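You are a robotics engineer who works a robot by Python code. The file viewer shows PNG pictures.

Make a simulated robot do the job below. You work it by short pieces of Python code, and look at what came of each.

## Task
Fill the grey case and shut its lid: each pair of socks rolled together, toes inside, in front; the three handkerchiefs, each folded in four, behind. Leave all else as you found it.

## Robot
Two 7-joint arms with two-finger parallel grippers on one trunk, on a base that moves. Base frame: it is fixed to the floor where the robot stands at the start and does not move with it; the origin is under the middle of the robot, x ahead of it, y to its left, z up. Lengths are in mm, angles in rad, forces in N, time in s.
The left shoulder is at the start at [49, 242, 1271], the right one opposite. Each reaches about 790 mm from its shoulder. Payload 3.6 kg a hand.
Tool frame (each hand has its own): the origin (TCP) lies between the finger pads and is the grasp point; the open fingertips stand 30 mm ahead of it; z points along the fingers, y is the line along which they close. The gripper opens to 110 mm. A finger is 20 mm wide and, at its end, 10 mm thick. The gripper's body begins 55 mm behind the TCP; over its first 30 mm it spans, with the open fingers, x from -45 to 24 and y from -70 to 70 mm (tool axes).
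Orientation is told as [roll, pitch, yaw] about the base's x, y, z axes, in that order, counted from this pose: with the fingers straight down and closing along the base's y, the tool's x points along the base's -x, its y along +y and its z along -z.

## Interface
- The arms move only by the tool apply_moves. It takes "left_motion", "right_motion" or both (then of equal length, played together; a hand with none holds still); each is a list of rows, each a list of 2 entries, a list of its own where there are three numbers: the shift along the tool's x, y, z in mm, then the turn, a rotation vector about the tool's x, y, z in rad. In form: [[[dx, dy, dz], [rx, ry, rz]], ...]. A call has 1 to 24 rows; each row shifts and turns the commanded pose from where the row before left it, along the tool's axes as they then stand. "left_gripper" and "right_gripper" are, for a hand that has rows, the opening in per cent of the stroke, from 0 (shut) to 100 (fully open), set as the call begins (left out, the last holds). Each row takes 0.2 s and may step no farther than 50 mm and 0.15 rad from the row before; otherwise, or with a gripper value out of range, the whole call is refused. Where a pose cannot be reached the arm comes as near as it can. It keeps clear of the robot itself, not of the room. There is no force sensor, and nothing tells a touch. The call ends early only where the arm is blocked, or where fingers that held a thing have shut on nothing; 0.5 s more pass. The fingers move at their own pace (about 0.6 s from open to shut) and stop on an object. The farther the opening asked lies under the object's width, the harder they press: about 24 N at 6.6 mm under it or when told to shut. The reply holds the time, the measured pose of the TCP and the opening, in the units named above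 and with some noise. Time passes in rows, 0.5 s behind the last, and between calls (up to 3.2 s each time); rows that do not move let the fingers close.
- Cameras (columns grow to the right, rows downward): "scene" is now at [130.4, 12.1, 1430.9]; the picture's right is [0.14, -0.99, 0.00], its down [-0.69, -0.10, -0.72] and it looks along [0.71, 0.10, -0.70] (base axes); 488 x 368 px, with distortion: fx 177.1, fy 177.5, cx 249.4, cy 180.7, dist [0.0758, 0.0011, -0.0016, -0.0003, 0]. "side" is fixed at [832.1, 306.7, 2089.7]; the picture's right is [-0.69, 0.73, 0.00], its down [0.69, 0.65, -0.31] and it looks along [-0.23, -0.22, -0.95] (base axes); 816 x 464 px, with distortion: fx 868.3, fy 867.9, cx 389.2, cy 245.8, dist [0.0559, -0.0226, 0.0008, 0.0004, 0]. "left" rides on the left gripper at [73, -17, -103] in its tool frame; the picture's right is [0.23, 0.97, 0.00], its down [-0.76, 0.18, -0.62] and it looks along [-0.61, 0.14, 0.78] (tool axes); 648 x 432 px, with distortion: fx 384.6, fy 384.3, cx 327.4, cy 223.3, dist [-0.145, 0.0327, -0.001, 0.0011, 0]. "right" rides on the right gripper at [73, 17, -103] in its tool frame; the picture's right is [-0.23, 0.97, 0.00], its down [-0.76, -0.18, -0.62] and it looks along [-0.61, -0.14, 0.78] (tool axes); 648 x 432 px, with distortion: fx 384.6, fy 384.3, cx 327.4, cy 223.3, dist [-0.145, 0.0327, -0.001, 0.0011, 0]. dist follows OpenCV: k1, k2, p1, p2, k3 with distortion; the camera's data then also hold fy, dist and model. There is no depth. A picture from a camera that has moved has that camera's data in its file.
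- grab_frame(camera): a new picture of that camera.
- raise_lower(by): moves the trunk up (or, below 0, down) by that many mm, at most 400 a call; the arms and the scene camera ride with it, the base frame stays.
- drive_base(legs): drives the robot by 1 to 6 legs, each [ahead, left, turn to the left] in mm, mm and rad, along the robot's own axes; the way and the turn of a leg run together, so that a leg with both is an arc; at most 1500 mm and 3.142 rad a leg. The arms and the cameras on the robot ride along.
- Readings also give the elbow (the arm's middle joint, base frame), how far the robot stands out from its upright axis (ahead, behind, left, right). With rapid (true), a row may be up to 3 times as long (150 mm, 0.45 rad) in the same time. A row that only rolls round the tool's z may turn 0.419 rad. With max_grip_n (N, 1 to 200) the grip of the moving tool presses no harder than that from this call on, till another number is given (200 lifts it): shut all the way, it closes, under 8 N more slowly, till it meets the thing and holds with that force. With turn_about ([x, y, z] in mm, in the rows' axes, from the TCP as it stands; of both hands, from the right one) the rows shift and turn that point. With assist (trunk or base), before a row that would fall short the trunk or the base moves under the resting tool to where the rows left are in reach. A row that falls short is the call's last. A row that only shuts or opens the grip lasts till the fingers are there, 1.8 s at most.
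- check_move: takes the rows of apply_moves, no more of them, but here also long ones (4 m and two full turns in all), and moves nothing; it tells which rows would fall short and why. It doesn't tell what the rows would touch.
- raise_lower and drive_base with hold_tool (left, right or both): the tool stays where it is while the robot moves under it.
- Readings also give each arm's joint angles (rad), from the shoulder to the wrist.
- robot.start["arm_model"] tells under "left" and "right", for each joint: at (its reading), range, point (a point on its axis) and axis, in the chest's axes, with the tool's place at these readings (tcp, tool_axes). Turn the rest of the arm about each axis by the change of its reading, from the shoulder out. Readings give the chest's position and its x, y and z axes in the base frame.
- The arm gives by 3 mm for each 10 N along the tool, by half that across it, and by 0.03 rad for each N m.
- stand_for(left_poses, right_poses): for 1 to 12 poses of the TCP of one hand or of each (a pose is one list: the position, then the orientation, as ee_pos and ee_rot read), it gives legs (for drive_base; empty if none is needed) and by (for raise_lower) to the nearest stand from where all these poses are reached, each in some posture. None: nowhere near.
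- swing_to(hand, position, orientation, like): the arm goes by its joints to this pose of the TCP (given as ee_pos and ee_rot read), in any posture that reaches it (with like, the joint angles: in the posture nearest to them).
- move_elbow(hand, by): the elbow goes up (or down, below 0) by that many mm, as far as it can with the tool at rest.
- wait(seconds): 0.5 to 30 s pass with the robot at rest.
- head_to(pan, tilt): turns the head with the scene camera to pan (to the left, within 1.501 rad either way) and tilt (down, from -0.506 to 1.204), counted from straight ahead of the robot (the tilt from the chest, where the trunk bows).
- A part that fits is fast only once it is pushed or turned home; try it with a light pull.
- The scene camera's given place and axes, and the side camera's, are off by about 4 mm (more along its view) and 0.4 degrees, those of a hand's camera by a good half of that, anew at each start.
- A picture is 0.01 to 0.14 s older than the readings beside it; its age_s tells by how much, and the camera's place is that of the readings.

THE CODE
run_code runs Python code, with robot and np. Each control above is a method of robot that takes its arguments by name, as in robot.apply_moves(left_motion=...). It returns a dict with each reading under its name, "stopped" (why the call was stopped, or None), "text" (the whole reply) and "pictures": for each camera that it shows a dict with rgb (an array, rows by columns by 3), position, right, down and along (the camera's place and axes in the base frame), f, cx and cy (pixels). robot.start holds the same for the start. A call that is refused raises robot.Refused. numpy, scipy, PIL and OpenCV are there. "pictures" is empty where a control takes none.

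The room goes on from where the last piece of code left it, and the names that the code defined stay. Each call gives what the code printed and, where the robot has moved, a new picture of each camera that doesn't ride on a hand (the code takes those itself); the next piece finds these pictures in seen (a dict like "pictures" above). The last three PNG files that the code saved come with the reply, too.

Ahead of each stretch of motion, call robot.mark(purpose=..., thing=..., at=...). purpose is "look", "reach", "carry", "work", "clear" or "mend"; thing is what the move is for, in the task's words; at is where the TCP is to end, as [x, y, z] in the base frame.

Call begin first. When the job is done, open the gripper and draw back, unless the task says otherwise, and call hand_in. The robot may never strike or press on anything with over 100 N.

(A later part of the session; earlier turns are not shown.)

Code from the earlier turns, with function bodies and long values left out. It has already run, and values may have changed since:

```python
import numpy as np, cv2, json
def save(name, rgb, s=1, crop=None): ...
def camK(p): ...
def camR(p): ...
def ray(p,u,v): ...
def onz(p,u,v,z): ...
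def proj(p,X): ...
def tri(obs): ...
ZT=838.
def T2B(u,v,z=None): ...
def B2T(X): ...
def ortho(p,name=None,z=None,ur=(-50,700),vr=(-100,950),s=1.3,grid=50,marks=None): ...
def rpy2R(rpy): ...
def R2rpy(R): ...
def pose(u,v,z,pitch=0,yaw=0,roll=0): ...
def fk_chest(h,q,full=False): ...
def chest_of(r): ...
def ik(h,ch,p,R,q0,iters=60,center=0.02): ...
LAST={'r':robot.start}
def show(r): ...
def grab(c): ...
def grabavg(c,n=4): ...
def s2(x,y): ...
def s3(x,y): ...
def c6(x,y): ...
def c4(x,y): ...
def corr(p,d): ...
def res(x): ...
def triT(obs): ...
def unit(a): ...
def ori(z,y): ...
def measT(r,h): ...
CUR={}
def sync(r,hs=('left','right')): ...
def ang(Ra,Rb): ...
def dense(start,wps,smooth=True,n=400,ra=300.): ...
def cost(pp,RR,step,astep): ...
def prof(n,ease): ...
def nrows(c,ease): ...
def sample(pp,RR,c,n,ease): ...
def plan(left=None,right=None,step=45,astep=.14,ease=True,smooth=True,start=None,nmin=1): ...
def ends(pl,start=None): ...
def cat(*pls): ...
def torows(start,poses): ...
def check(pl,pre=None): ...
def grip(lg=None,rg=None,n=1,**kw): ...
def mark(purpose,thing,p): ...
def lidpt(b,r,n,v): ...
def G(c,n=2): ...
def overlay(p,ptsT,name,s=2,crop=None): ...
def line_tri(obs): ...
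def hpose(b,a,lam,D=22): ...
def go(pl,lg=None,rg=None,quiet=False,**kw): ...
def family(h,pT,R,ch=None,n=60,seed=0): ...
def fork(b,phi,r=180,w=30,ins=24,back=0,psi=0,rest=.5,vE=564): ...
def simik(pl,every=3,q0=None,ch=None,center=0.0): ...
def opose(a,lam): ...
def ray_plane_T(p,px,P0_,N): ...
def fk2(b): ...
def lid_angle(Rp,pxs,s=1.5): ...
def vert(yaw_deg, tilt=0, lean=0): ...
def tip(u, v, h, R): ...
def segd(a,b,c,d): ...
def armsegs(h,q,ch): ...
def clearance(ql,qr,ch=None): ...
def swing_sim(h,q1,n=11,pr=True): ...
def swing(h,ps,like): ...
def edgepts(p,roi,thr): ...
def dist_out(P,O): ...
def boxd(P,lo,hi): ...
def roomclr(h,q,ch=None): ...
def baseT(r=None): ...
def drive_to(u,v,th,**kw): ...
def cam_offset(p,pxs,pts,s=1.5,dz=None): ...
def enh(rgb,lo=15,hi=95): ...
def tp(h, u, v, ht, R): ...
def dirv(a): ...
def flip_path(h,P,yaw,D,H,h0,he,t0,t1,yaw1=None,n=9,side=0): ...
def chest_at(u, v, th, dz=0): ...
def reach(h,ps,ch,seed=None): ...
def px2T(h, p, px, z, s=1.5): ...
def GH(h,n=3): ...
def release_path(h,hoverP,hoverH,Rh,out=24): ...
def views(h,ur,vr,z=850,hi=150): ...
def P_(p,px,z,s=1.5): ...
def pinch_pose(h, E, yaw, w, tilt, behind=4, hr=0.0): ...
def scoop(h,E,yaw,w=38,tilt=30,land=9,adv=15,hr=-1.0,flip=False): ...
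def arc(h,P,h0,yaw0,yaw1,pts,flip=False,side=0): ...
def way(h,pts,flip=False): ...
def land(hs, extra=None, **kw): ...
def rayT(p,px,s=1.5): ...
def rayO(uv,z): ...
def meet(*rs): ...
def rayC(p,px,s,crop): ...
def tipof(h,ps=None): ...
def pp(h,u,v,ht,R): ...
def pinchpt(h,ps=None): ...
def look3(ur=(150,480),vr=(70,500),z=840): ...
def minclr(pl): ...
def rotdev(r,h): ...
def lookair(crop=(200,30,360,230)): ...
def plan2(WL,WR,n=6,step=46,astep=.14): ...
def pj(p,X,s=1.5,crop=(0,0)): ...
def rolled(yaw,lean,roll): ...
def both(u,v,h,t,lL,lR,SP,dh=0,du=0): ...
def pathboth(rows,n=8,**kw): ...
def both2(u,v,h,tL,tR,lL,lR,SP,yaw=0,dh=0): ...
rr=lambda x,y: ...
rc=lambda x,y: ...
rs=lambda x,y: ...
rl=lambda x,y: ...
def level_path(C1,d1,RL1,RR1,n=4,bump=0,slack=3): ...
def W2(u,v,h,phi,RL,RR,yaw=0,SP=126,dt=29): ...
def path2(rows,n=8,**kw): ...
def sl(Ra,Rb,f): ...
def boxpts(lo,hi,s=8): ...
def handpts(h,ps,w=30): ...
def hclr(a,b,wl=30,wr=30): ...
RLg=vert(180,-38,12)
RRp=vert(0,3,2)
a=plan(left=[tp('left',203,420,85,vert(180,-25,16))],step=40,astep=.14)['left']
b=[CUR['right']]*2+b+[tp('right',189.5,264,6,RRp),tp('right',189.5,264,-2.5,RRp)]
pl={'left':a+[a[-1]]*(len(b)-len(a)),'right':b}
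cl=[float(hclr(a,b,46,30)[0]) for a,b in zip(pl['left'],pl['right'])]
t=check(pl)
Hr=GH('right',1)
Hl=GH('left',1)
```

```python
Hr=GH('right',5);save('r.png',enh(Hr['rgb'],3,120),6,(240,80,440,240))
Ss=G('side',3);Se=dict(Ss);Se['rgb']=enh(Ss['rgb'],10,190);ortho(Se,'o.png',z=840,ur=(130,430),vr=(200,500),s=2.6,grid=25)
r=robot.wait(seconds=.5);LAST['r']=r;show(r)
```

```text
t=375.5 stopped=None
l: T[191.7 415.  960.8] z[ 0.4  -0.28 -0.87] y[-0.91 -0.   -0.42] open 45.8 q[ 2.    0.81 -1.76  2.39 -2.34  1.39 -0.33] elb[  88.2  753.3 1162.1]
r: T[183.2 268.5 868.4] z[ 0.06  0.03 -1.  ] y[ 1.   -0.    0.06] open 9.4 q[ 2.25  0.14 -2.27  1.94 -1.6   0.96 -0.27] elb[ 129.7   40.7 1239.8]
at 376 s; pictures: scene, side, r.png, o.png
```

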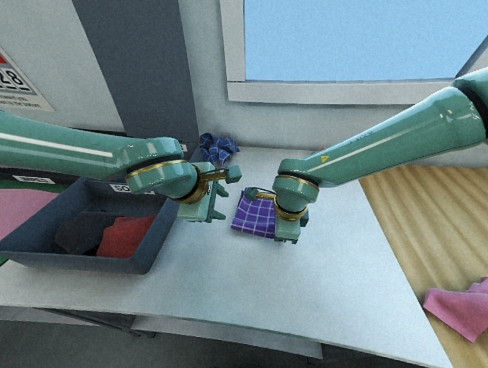

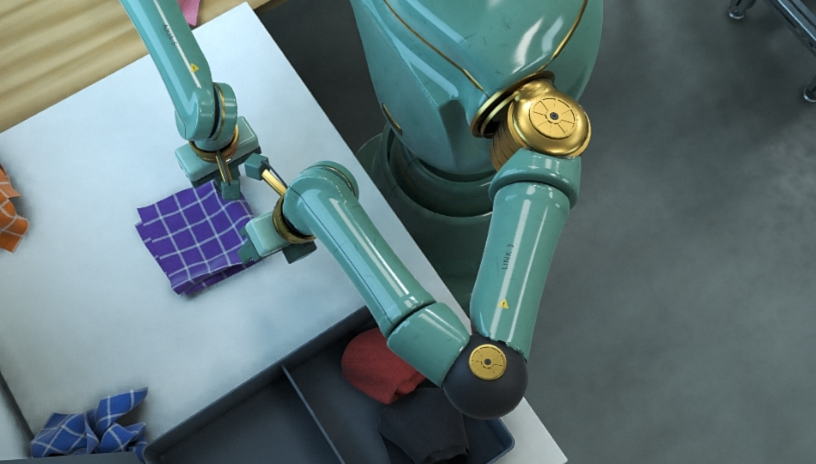

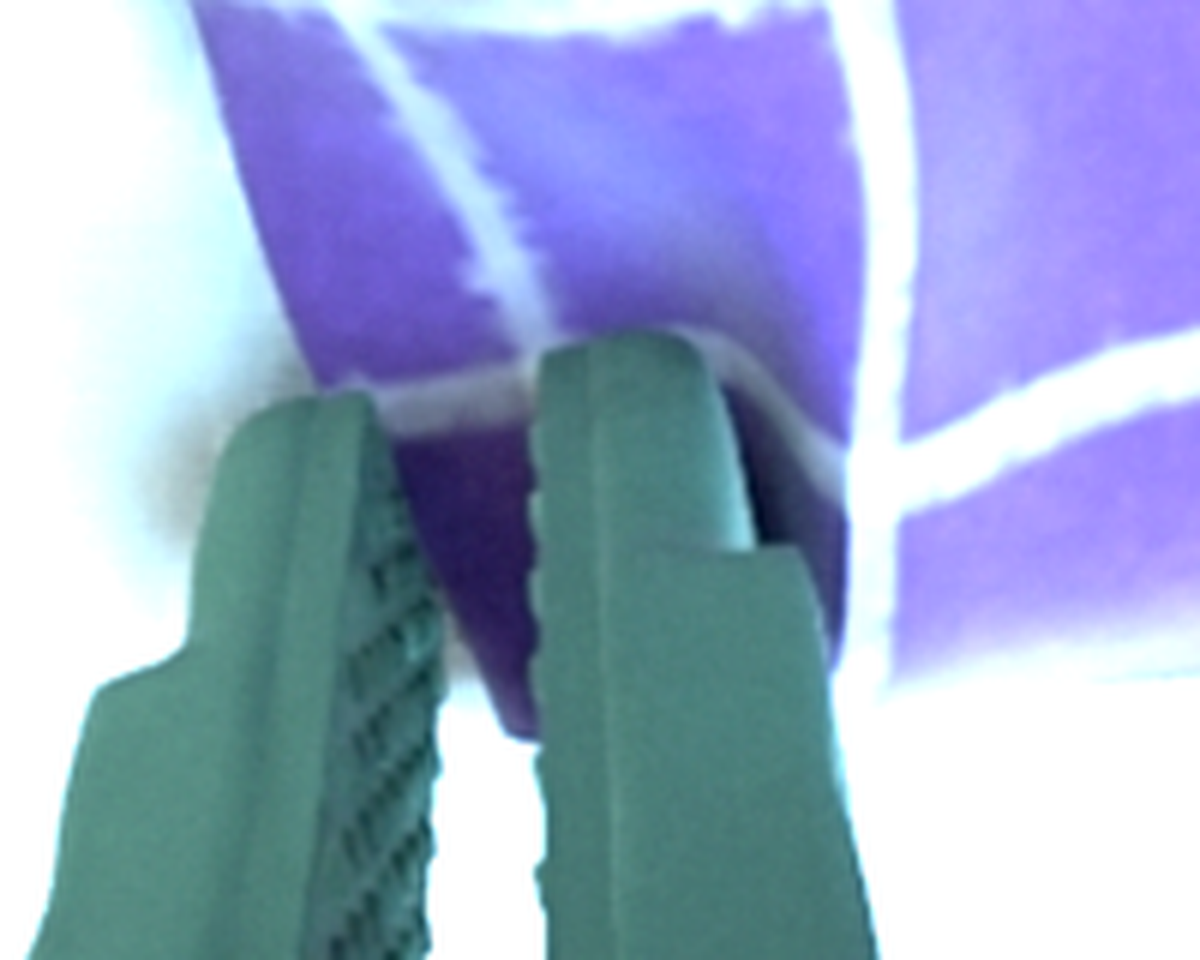

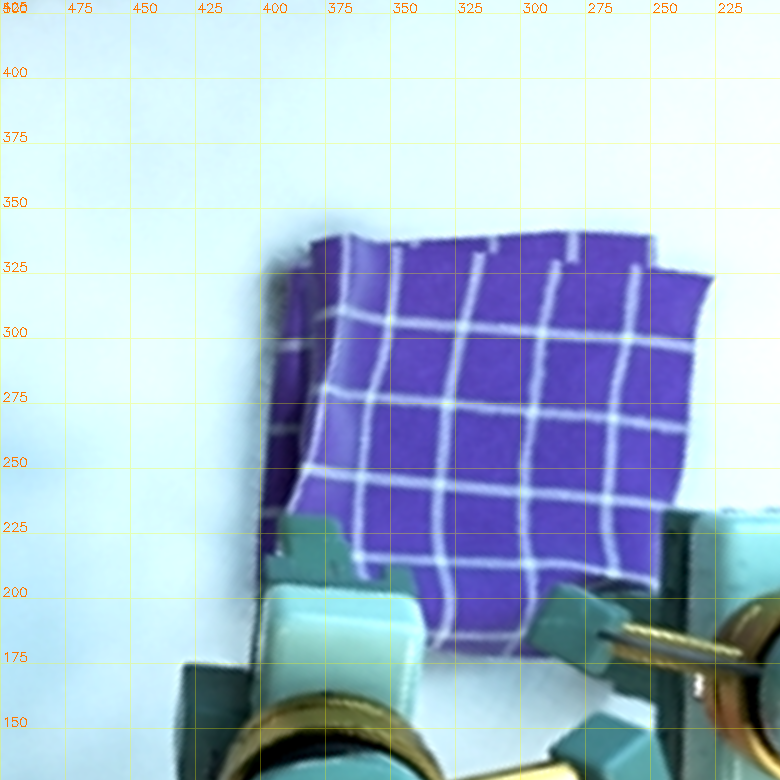

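```python
go({'right':[tp('right',189.5,264,0,RRp),tp('right',190,264,4,RRp),tp('right',191,264,12,vert(0,4,6))]})
Hr=GH('right',2);save('r.png',enh(Hr['rgb'],5,170),3,(180,0,620,280))
```

```text
t=376.5 stopped=None
l: T[192.2 414.3 961.1] z[ 0.4  -0.28 -0.87] y[-0.91 -0.   -0.42] open 45.8 q[ 2.    0.82 -1.76  2.39 -2.34  1.39 -0.33] elb[  88.2  753.3 1162.1]
r: T[183.9 264.5 880.8] z[ 0.07  0.11 -0.99] y[ 1.   -0.    0.07] open 1.7 q[ 2.27  0.21 -2.26  2.   -1.62  0.91 -0.26] elb[ 124.6   18.9 1245.2]
at 376 s; pictures: scene, side, r.png
```

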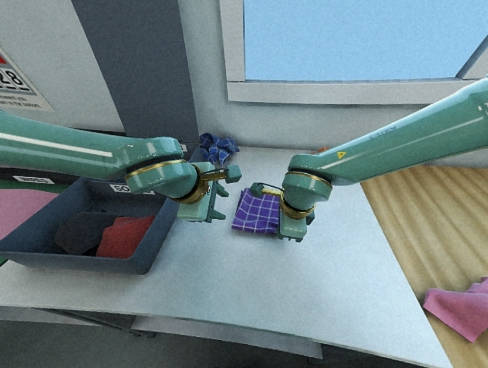

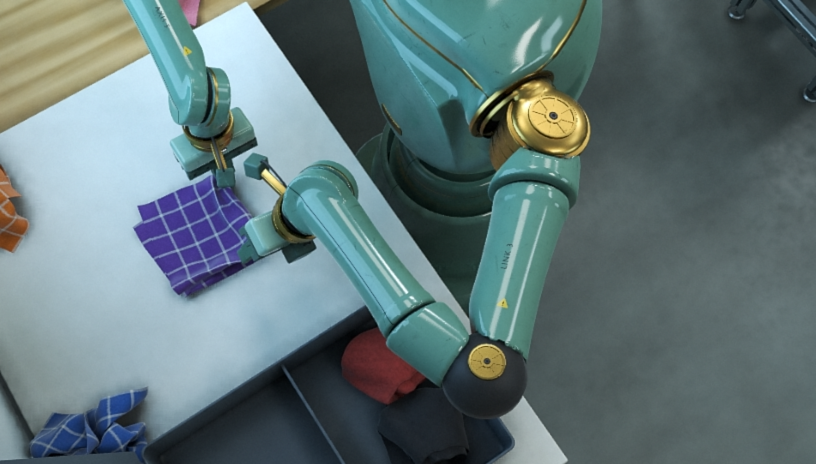

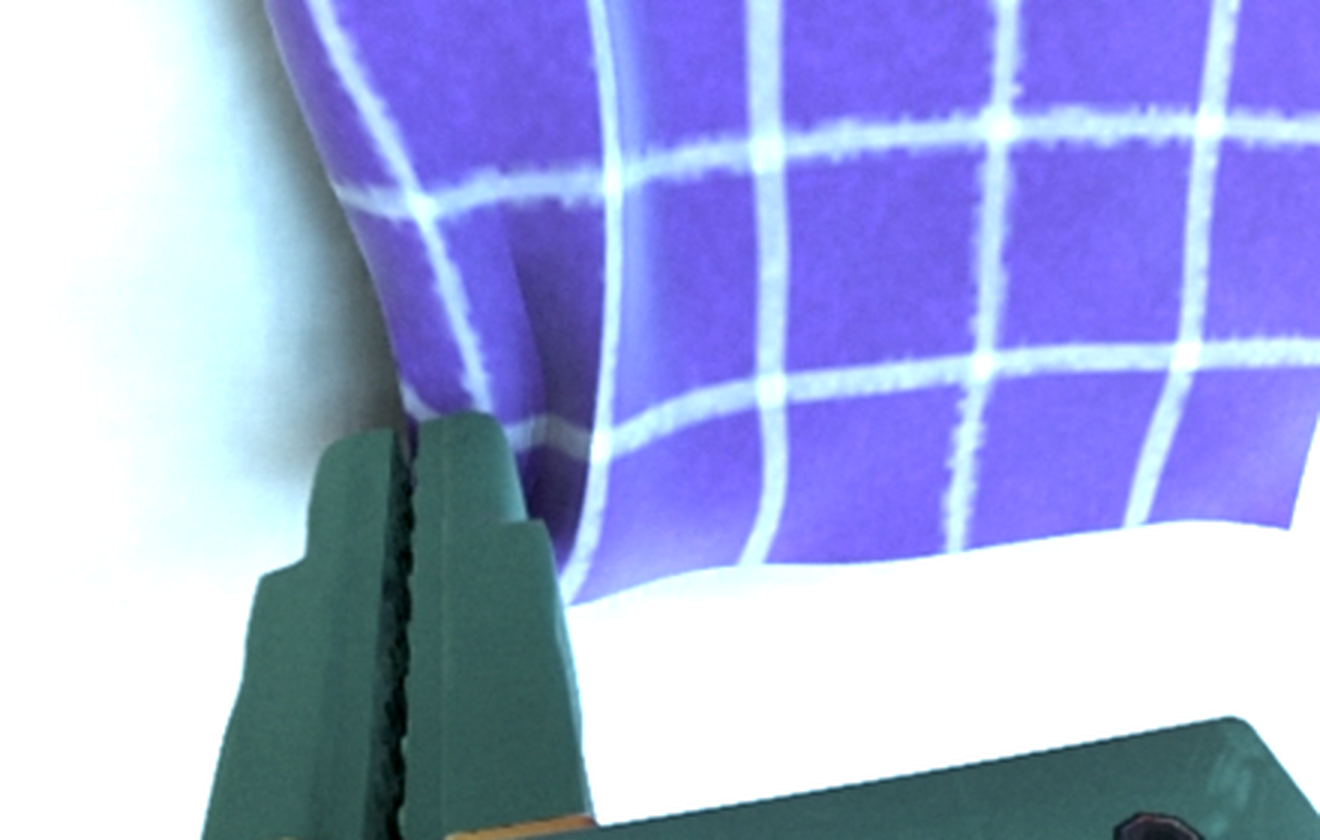

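```python
b=plan(right=[tp('right',200,264,48,vert(0,14,33))],step=20,astep=.12)['right']
a=plan(left=[tp('left',184,336,72,RLg)],step=30)['left']
a=[CUR['left']]*2+a;n=max(len(a),len(b));pl={'left':a+[a[-1]]*(n-len(a)),'right':b+[b[-1]]*(n-len(b))}
cl=[float(hclr(a,b,46,4)[0]) for a,b in zip(pl['left'],pl['right'])];print(cl)
t=check(pl);minclr(pl)
if 'every row' in t and min(cl)>20:
    mark('work','purple handkerchief',[200,264,ZT+48]);go(pl)
    Hr=GH('right',2);Hl=GH('left',2);save('h.png',np.hstack([enh(Hl['rgb'],10,200),enh(Hr['rgb'],10,200)]),1.3)
    Ss=G('side',3);Se=dict(Ss);Se['rgb']=enh(Ss['rgb'],10,190);ortho(Se,'o.png',z=840,ur=(130,430),vr=(200,500),s=2.6,grid=25)
```

```text
[40.9, 42.1, 35.2, 19.2, 21.1, 27.0]
check: every row is in reach
clearance [66, 75, 65, 43, 22, 13] q [ 2.02  0.35 -1.87  2.41 -2.79  1.7   0.05] [ 2.22  0.59 -2.25  2.21 -1.97  0.51 -0.07]
at 376 s; pictures: scene, side
```

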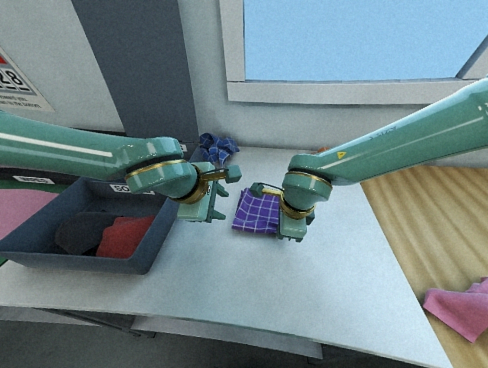

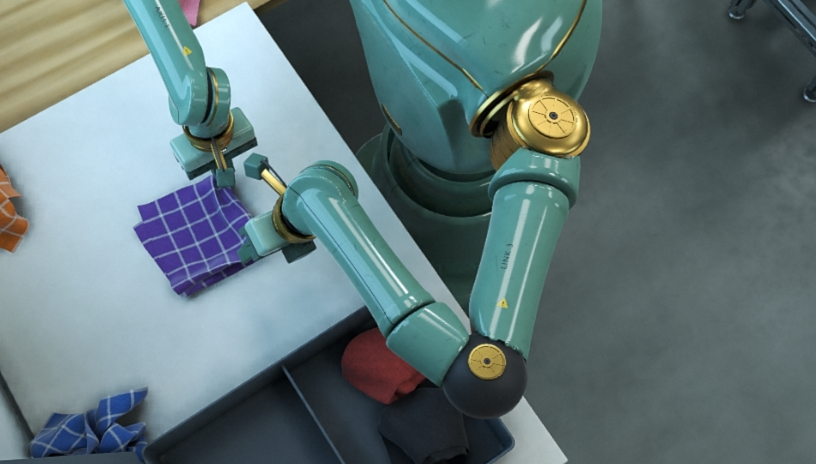

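```python
b=plan(right=[tp('right',200,264,48,vert(0,5,40))],step=20,astep=.13)['right']
a=plan(left=[tp('left',184,336,72,RLg)],step=30)['left']
a=[CUR['left']]*3+a;n=max(len(a),len(b));pl={'left':a+[a[-1]]*(n-len(a)),'right':b+[b[-1]]*(n-len(b))}
cl=[float(hclr(a,b,46,4)[0]) for a,b in zip(pl['left'],pl['right'])];print(cl)
t=check(pl);minclr(pl)
if 'every row' in t and min(cl)>20:
    mark('work','purple handkerchief',[200,264,ZT+48]);go(pl)
    Hr=GH('right',2);Hl=GH('left',2);save('h.png',np.hstack([enh(Hl['rgb'],10,200),enh(Hr['rgb'],10,200)]),1.3)
    Ss=G('side',3);Se=dict(Ss);Se['rgb']=enh(Ss['rgb'],10,190);ortho(Se,'o.png',z=840,ur=(130,430),vr=(200,500),s=2.6,grid=25)
```

```text
[42.2, 48.3, 63.0, 59.6, 49.4, 48.8, 53.5]
check: every row is in reach
clearance [68, 79, 88, 79, 59, 38, 26] q [ 2.02  0.35 -1.87  2.41 -2.79  1.7   0.05] [ 2.07  0.7  -2.13  2.1  -1.48  0.53 -0.59]
t=378.5 stopped=None
l: T[167.3 328.6 945.1] z[ 0.6  -0.21 -0.77] y[-0.79 -0.   -0.62] open 45.8 q[ 2.02  0.35 -1.87  2.4  -2.8   1.71  0.04] elb[ 151.8  625.8 1177.9]
r: T[193.4 248.3 909.7] z[ 0.07  0.64 -0.76] y[1.   0.   0.09] open 1.7 q[ 2.06  0.71 -2.12  2.11 -1.5   0.54 -0.58] elb[  86.1 -122.3 1171. ]
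at 378 s; pictures: scene, side, h.png, o.png
```

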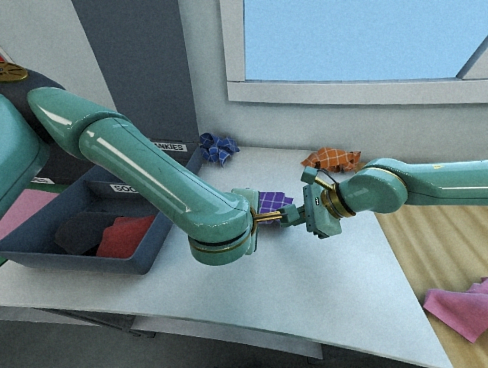

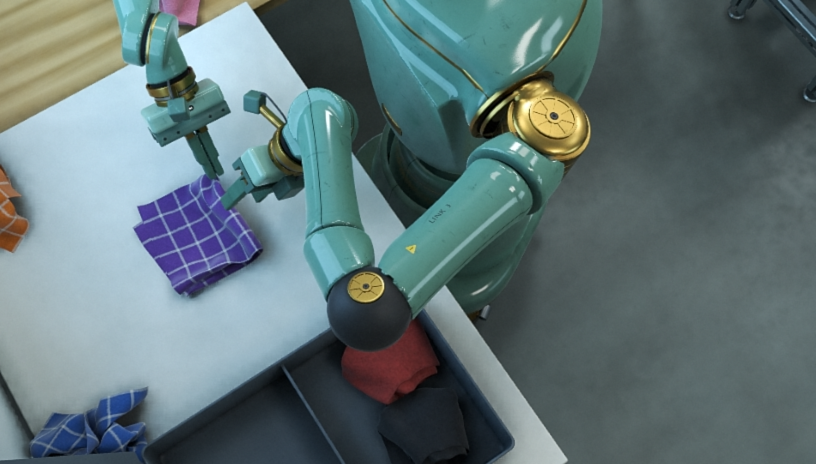

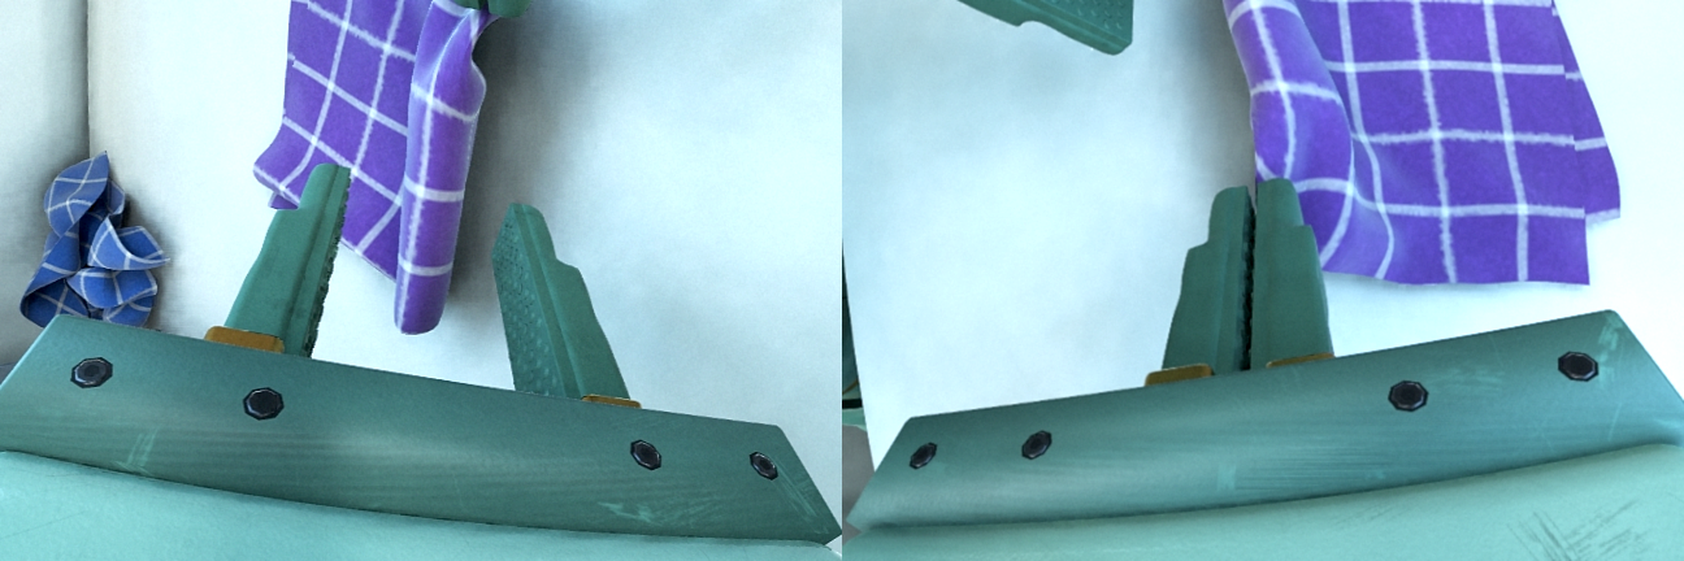

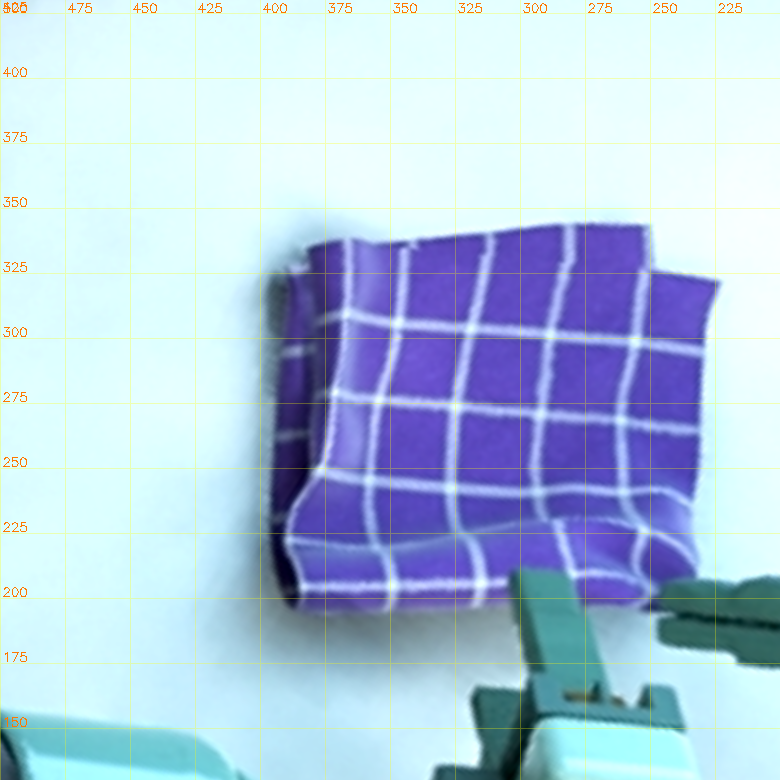

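```python
for a,o in[((430,98),(209,281)),((420,186),(206,317)),((408,266),(205,349)),((403,332),(204,383))]:print(meet(rayT(Hl,a,1.3),rayO(o,840)))
print('R',meet(rayT(Hr,(1283-842,88),1.3),rayO((209,281),840)),meet(rayT(Hr,(1255-842,5),1.3),rayO((206,317),840)))
print('valley',meet(rayT(Hr,(1350-842,68),1.3),rayO((241,293),840)),meet(rayT(Hr,(1337-842,103),1.3),rayO((230,287),840)))
Hl=GH('left',4);save('l.png',enh(Hl['rgb'],10,200),4,(170,0,430,280))
```

```text
(array([209.8, 303.1,  47.8]), [2.0, 2.0])
(array([207.2, 335.4,  44.3]), [1.0, 1.0])
(array([205.4, 366.7,  44.2]), [2.0, 2.0])
(array([203.7, 398. ,  39.6]), [2.4, 2.4])
R (array([210.3, 302. ,  49.2]), [0.7, 0.7]) (array([207. , 334.8,  44.7]), [0.9, 0.9])
valley (array([237.7, 309.4,  37.3]), [4.0, 4.0]) (array([229.3, 300.5,  32.1]), [1.5, 1.5])
at 378 s; pictures: l.png
```

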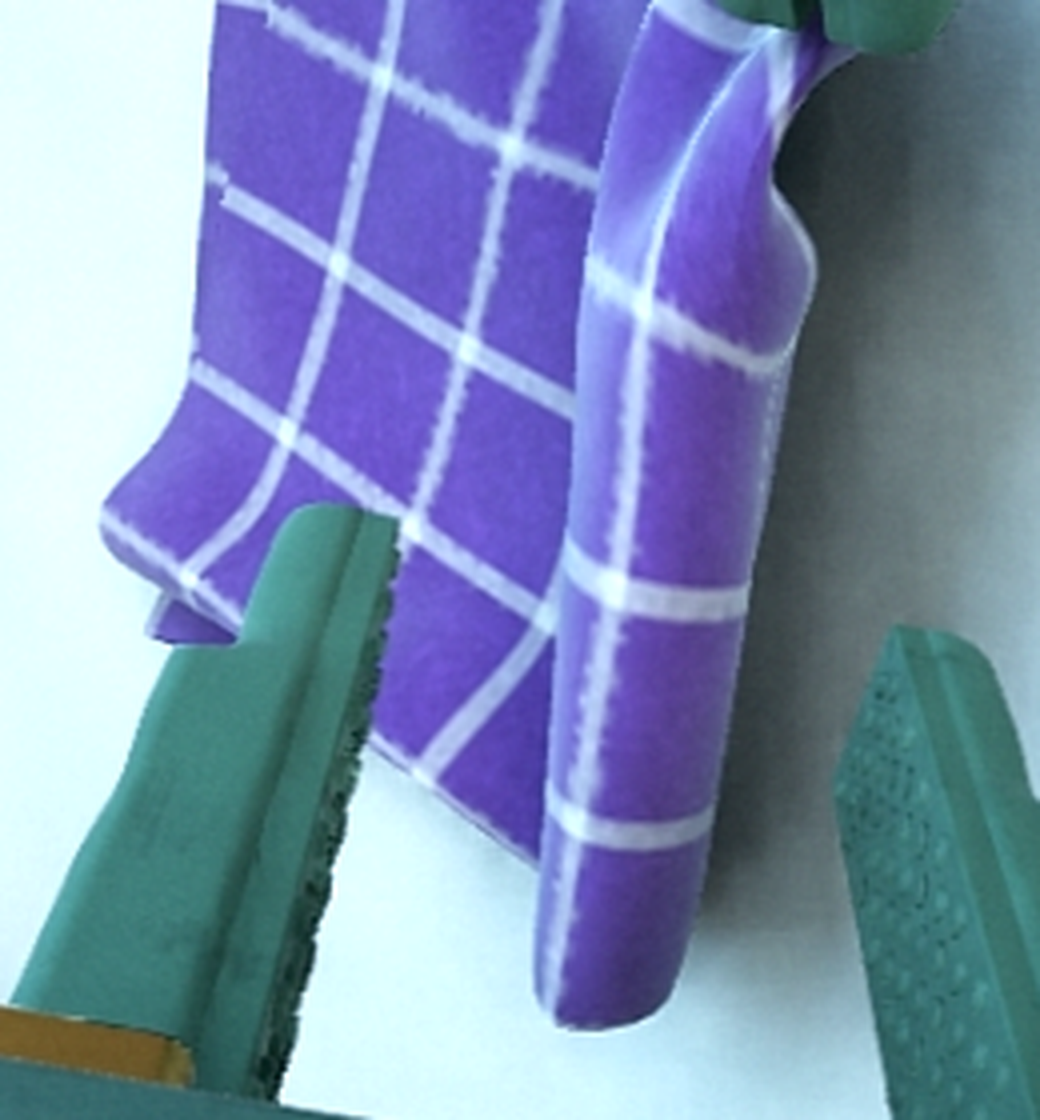

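```python
Rg=vert(180,-28,10);F=np.array([219,329,17.5]);z=Rg[:,2]
pl=plan(left=[tp('left',*(F-38*z),Rg),tp('left',*F,Rg)],step=24)
cl=[float(hclr(a,CUR['right'],42,4)[0]) for a in pl['left']];print(cl,'low',(handpts('left',pl['left'][-1],42)[:,2].min()-ZT).round(1))
t=check(pl);minclr(pl)
if 'every row' in t and min(cl)>18:
    mark('reach','purple handkerchief',F+[0,0,ZT]);go(pl,lg=42)
    Hr=GH('right',1);Hl=GH('left',1);h1=np.hstack([enh(Hl['rgb'],10,200),enh(Hr['rgb'],10,200)]);save('h.png',h1,1.3)
```

```text
[35.7, 14.6, 14.5, 15.2] low 1.4
check: every row is in reach
clearance [20, 10, 3, 1] q [ 1.87  0.37 -1.86  2.16 -2.63  1.53 -0.1 ] [ 2.06  0.71 -2.12  2.11 -1.5   0.54 -0.58]
at 378 s; pictures: scene, side
```

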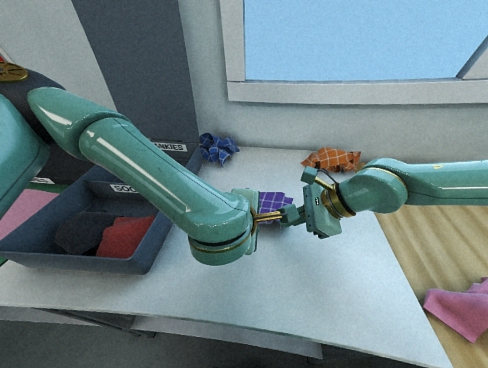

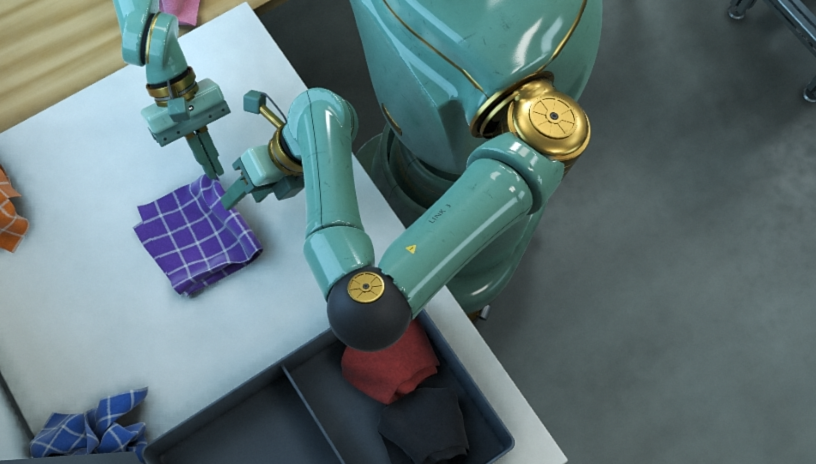

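```python
Rg=vert(180,-33,16);F=np.array([220,330,19.5]);z=Rg[:,2]
pl=plan(left=[tp('left',*(F-36*z+[0,0,3]),Rg),tp('left',*F,Rg)],step=24)
cl=[float(hclr(a,CUR['right'],42,4)[0]) for a in pl['left']];print(cl,'low',(handpts('left',pl['left'][-1],42)[:,2].min()-ZT).round(1))
t=check(pl);minclr(pl)
if 'every row' in t and min(cl)>22:
    mark('reach','purple handkerchief',F+[0,0,ZT]);go(pl,lg=42)
    Hr=GH('right',1);Hl=GH('left',1);h1=np.hstack([enh(Hl['rgb'],10,200),enh(Hr['rgb'],10,200)]);save('h.png',h1,1.3)
```

```text
[42.6, 31.8, 32.7, 32.9] low 0.3
check: every row is in reach
clearance [26, 23, 15, 11] q [ 1.85  0.44 -1.89  2.24 -2.79  1.46 -0.04] [ 2.06  0.71 -2.12  2.11 -1.5   0.54 -0.58]
t=379.7 stopped=None
l: T[205.7 325.5 892.4] z[ 0.52 -0.28 -0.8 ] y[-0.84 -0.   -0.54] open 41.9 q[ 1.85  0.44 -1.9   2.24 -2.79  1.44 -0.02] elb[ 148.9  653.1 1127.1]
r: T[193.8 249.  910.4] z[ 0.07  0.64 -0.76] y[1.   0.   0.09] open 1.7 q[ 2.06  0.71 -2.11  2.11 -1.49  0.54 -0.58] elb[  87.  -121.  1172.1]
at 380 s; pictures: scene, side, h.png
```

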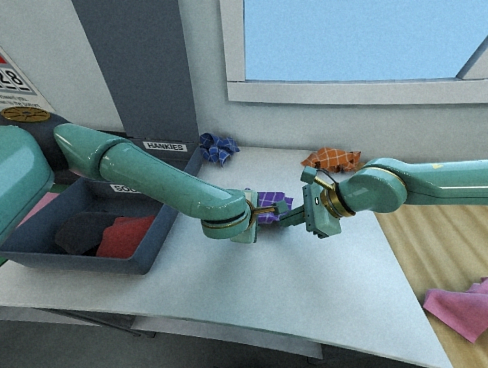

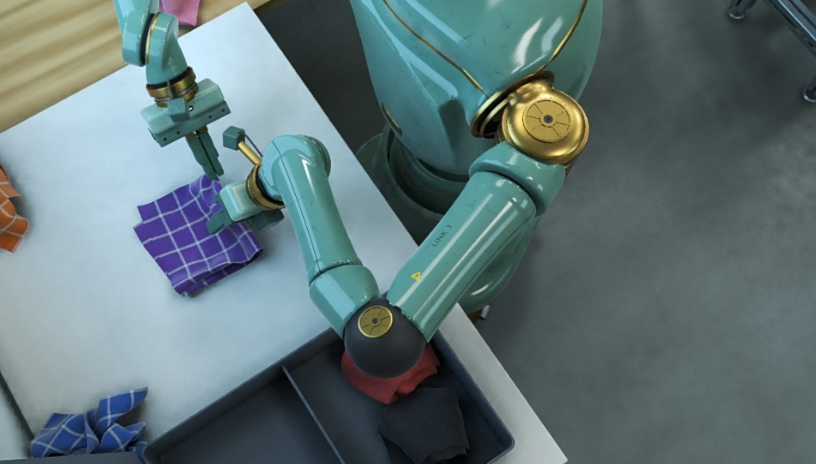

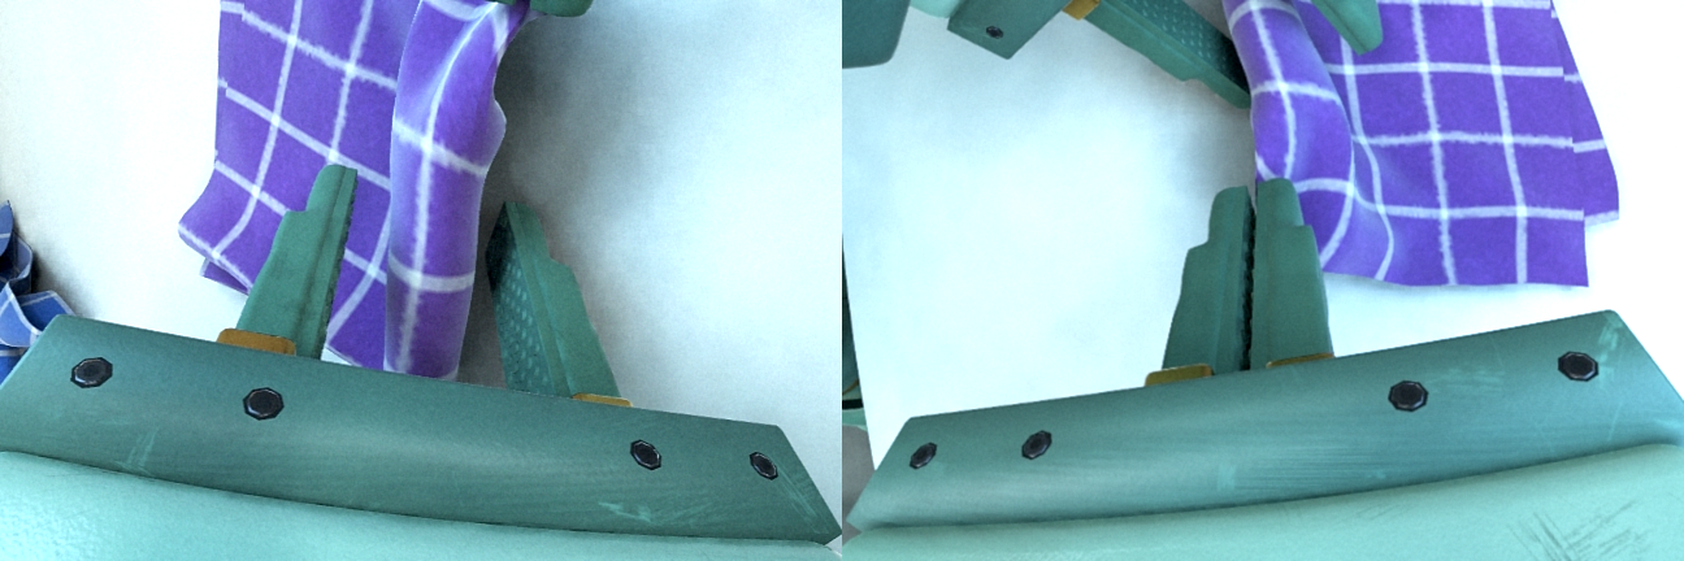

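```python
grip(lg=0)
Hr=GH('right',1);Hl=GH('left',1);h1=np.hstack([enh(Hl['rgb'],10,200),enh(Hr['rgb'],10,200)]);save('h.png',h1,1.3)
```

```text
t=380.4 stopped=None
l: T[205.5 325.2 892.9] z[ 0.52 -0.28 -0.81] y[-0.84 -0.   -0.55] open 2.8 q[ 1.86  0.44 -1.9   2.24 -2.79  1.45 -0.02] elb[ 149.4  651.2 1127.9]
r: T[193.7 249.  910.3] z[ 0.07  0.64 -0.76] y[1.   0.   0.09] open 1.7 q[ 2.06  0.71 -2.11  2.11 -1.49  0.54 -0.58] elb[  87.  -121.1 1171.1]
at 380 s; pictures: scene, side, h.png
```

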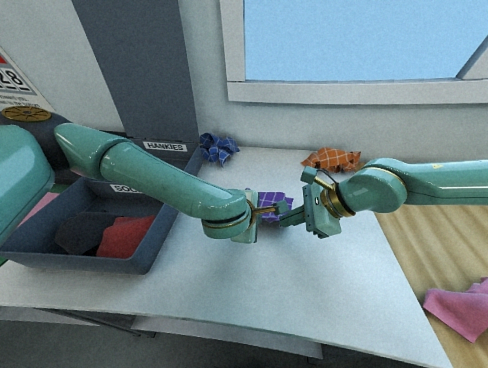

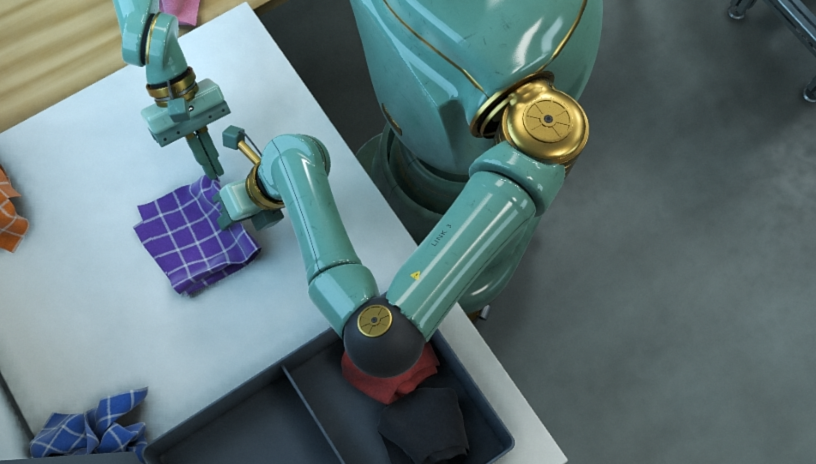

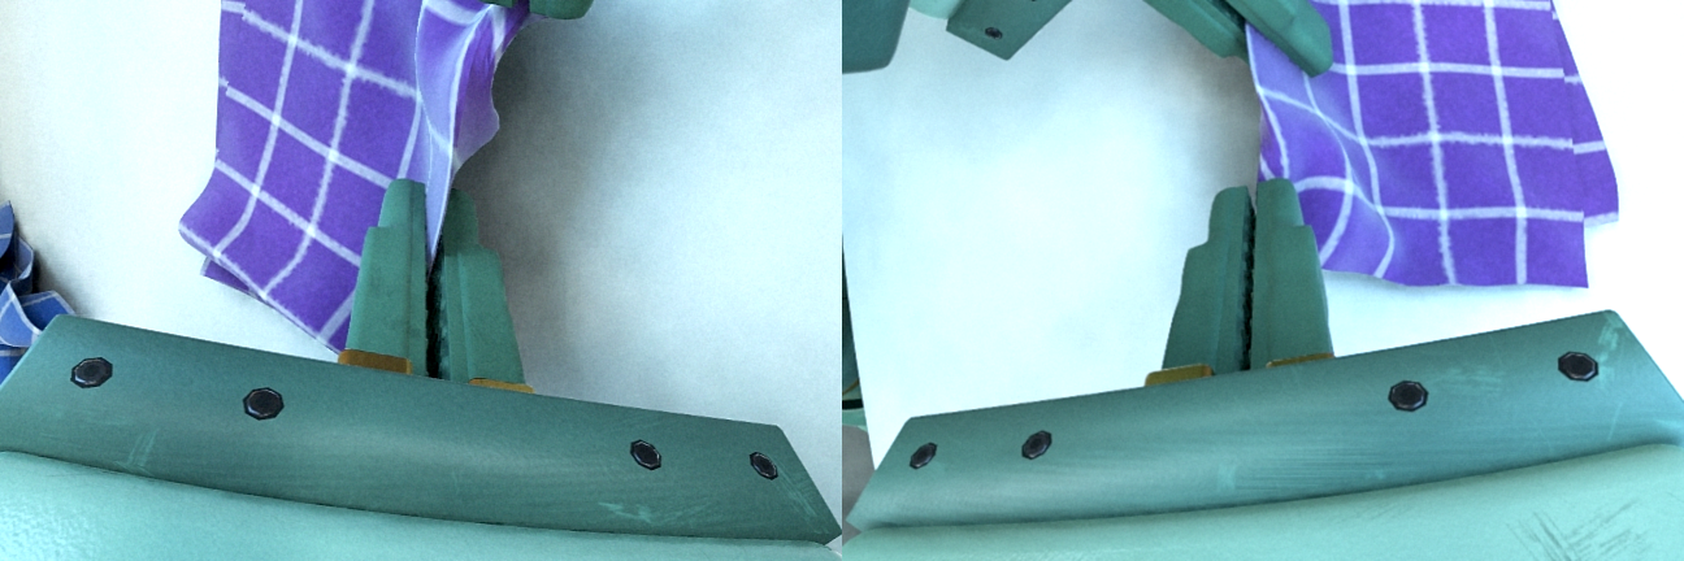

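```python
pR,RR=CUR['right']
b=[CUR['right']]+plan(right=[(pR-28*RR[:,2],RR),tp('right',262,150,125,vert(0,0,52))],step=42)['right']
a=[CUR['left']]*3+plan(left=[tp('left',228,330,55,vert(180,-28,16)),tp('left',268,335,120,vert(180,-16,14))],step=32)['left']
n=max(len(a),len(b));pl={'left':a+[a[-1]]*(n-len(a)),'right':b+[b[-1]]*(n-len(b))}
cl=[float(hclr(a,b,4,20)[0]) for a,b in zip(pl['left'],pl['right'])];print(cl)
t=check(pl);minclr(pl)
if 'every row' in t and min(cl)>22:
    mark('carry','purple handkerchief',[268,335,ZT+120]);go(pl,rg=20)
    Hr=GH('right',2);Hl=GH('left',1);h1=np.hstack([enh(Hl['rgb'],10,200),enh(Hr['rgb'],10,200)]);save('h.png',h1,1.3)
    Sc=G('scene',3);save('c.png',enh(Sc['rgb'],10,200),8,(205,130,315,240))
```

```text
[32.9, 49.9, 67.9, 91.7, 125.1, 146.6, 149.5, 148.5]
check: every row is in reach
clearance [11, 28, 67, 100, 128, 140, 139, 140] q [ 2.04  0.45 -1.68  1.88 -2.02  1.45 -0.55] [ 1.97  1.01 -1.87  1.77 -0.95  1.07 -1.5 ]
t=383.0 stopped=None
l: T[261.4 328.8 997.3] z[ 0.27 -0.25 -0.93] y[-0.96 -0.   -0.28] open 2.8 q[ 2.02  0.46 -1.66  1.88 -2.04  1.47 -0.55] elb[ 140.9  657.3 1182.9]
r: T[257.5 130.2 982.8] z[ 0.    0.79 -0.61] y[ 1. -0.  0.] open 19.7 q[ 1.97  1.02 -1.87  1.78 -0.94  1.06 -1.5 ] elb[  23.5 -186.1 1143.2]
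at 384 s; pictures: scene, side, h.png, c.png
```

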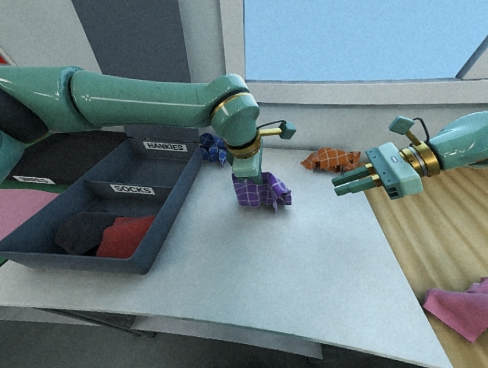

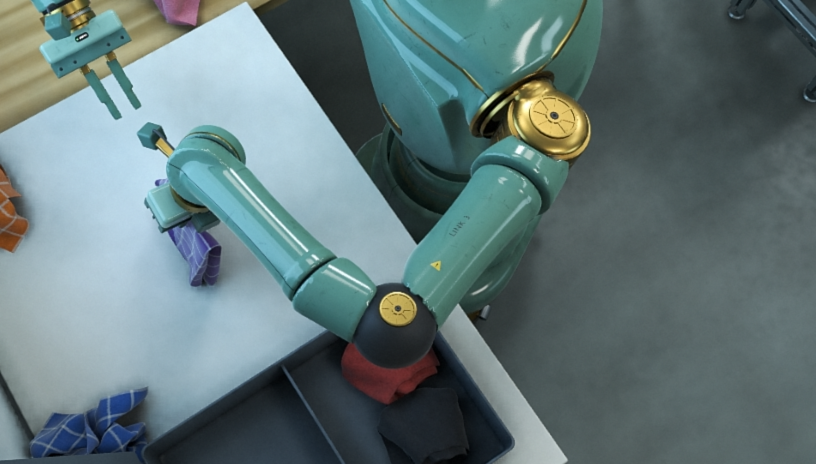

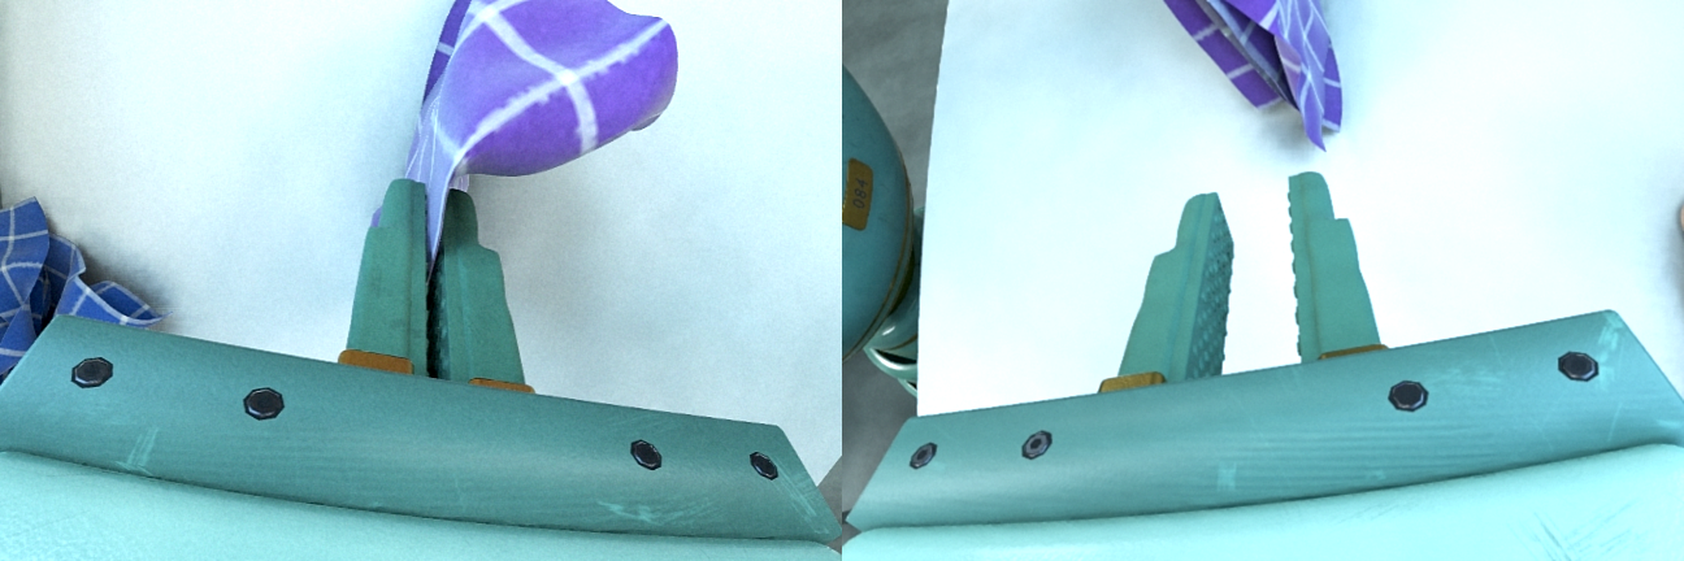

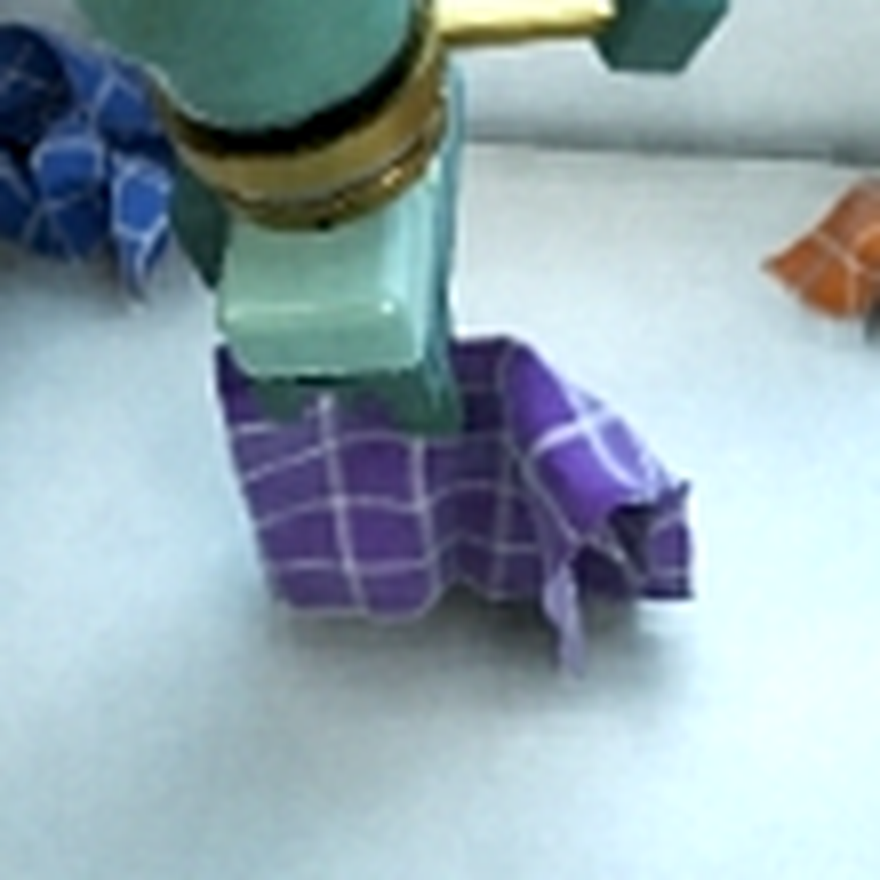

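```python
pl=plan(left=[tp('left',295,355,165,vert(186,-5,10)),tp('left',335,450,215,vert(222,6,6))],step=38,astep=.11)
t=check(pl)
if 'every row' in t:
    mark('carry','purple handkerchief',[335,450,ZT+215]);go(pl)
    Hr=GH('right',1);Hl=GH('left',2);h1=np.hstack([enh(Hl['rgb'],10,200),enh(Hr['rgb'],10,200)]);save('h.png',h1,1.3)
    Sc=G('scene',3);save('c.png',enh(Sc['rgb'],10,200),8,(165,90,275,200))
```

```text
check: every row is in reach
t=386.4 stopped=None
l: T[ 336.5  441.2 1092.7] z[-0.01 -0.14 -0.99] y[-0.74 -0.66  0.1 ] open 2.8 q[ 2.21  0.46 -1.74  1.26 -1.76  1.96 -0.65] elb[ 124.   658.3 1232.9]
r: T[257.4 130.2 982.8] z[ 0.    0.79 -0.61] y[ 1. -0.  0.] open 19.7 q[ 1.97  1.02 -1.87  1.78 -0.94  1.06 -1.5 ] elb[  23.5 -186.1 1143.2]
at 390 s; pictures: scene, side, h.png, c.png
```

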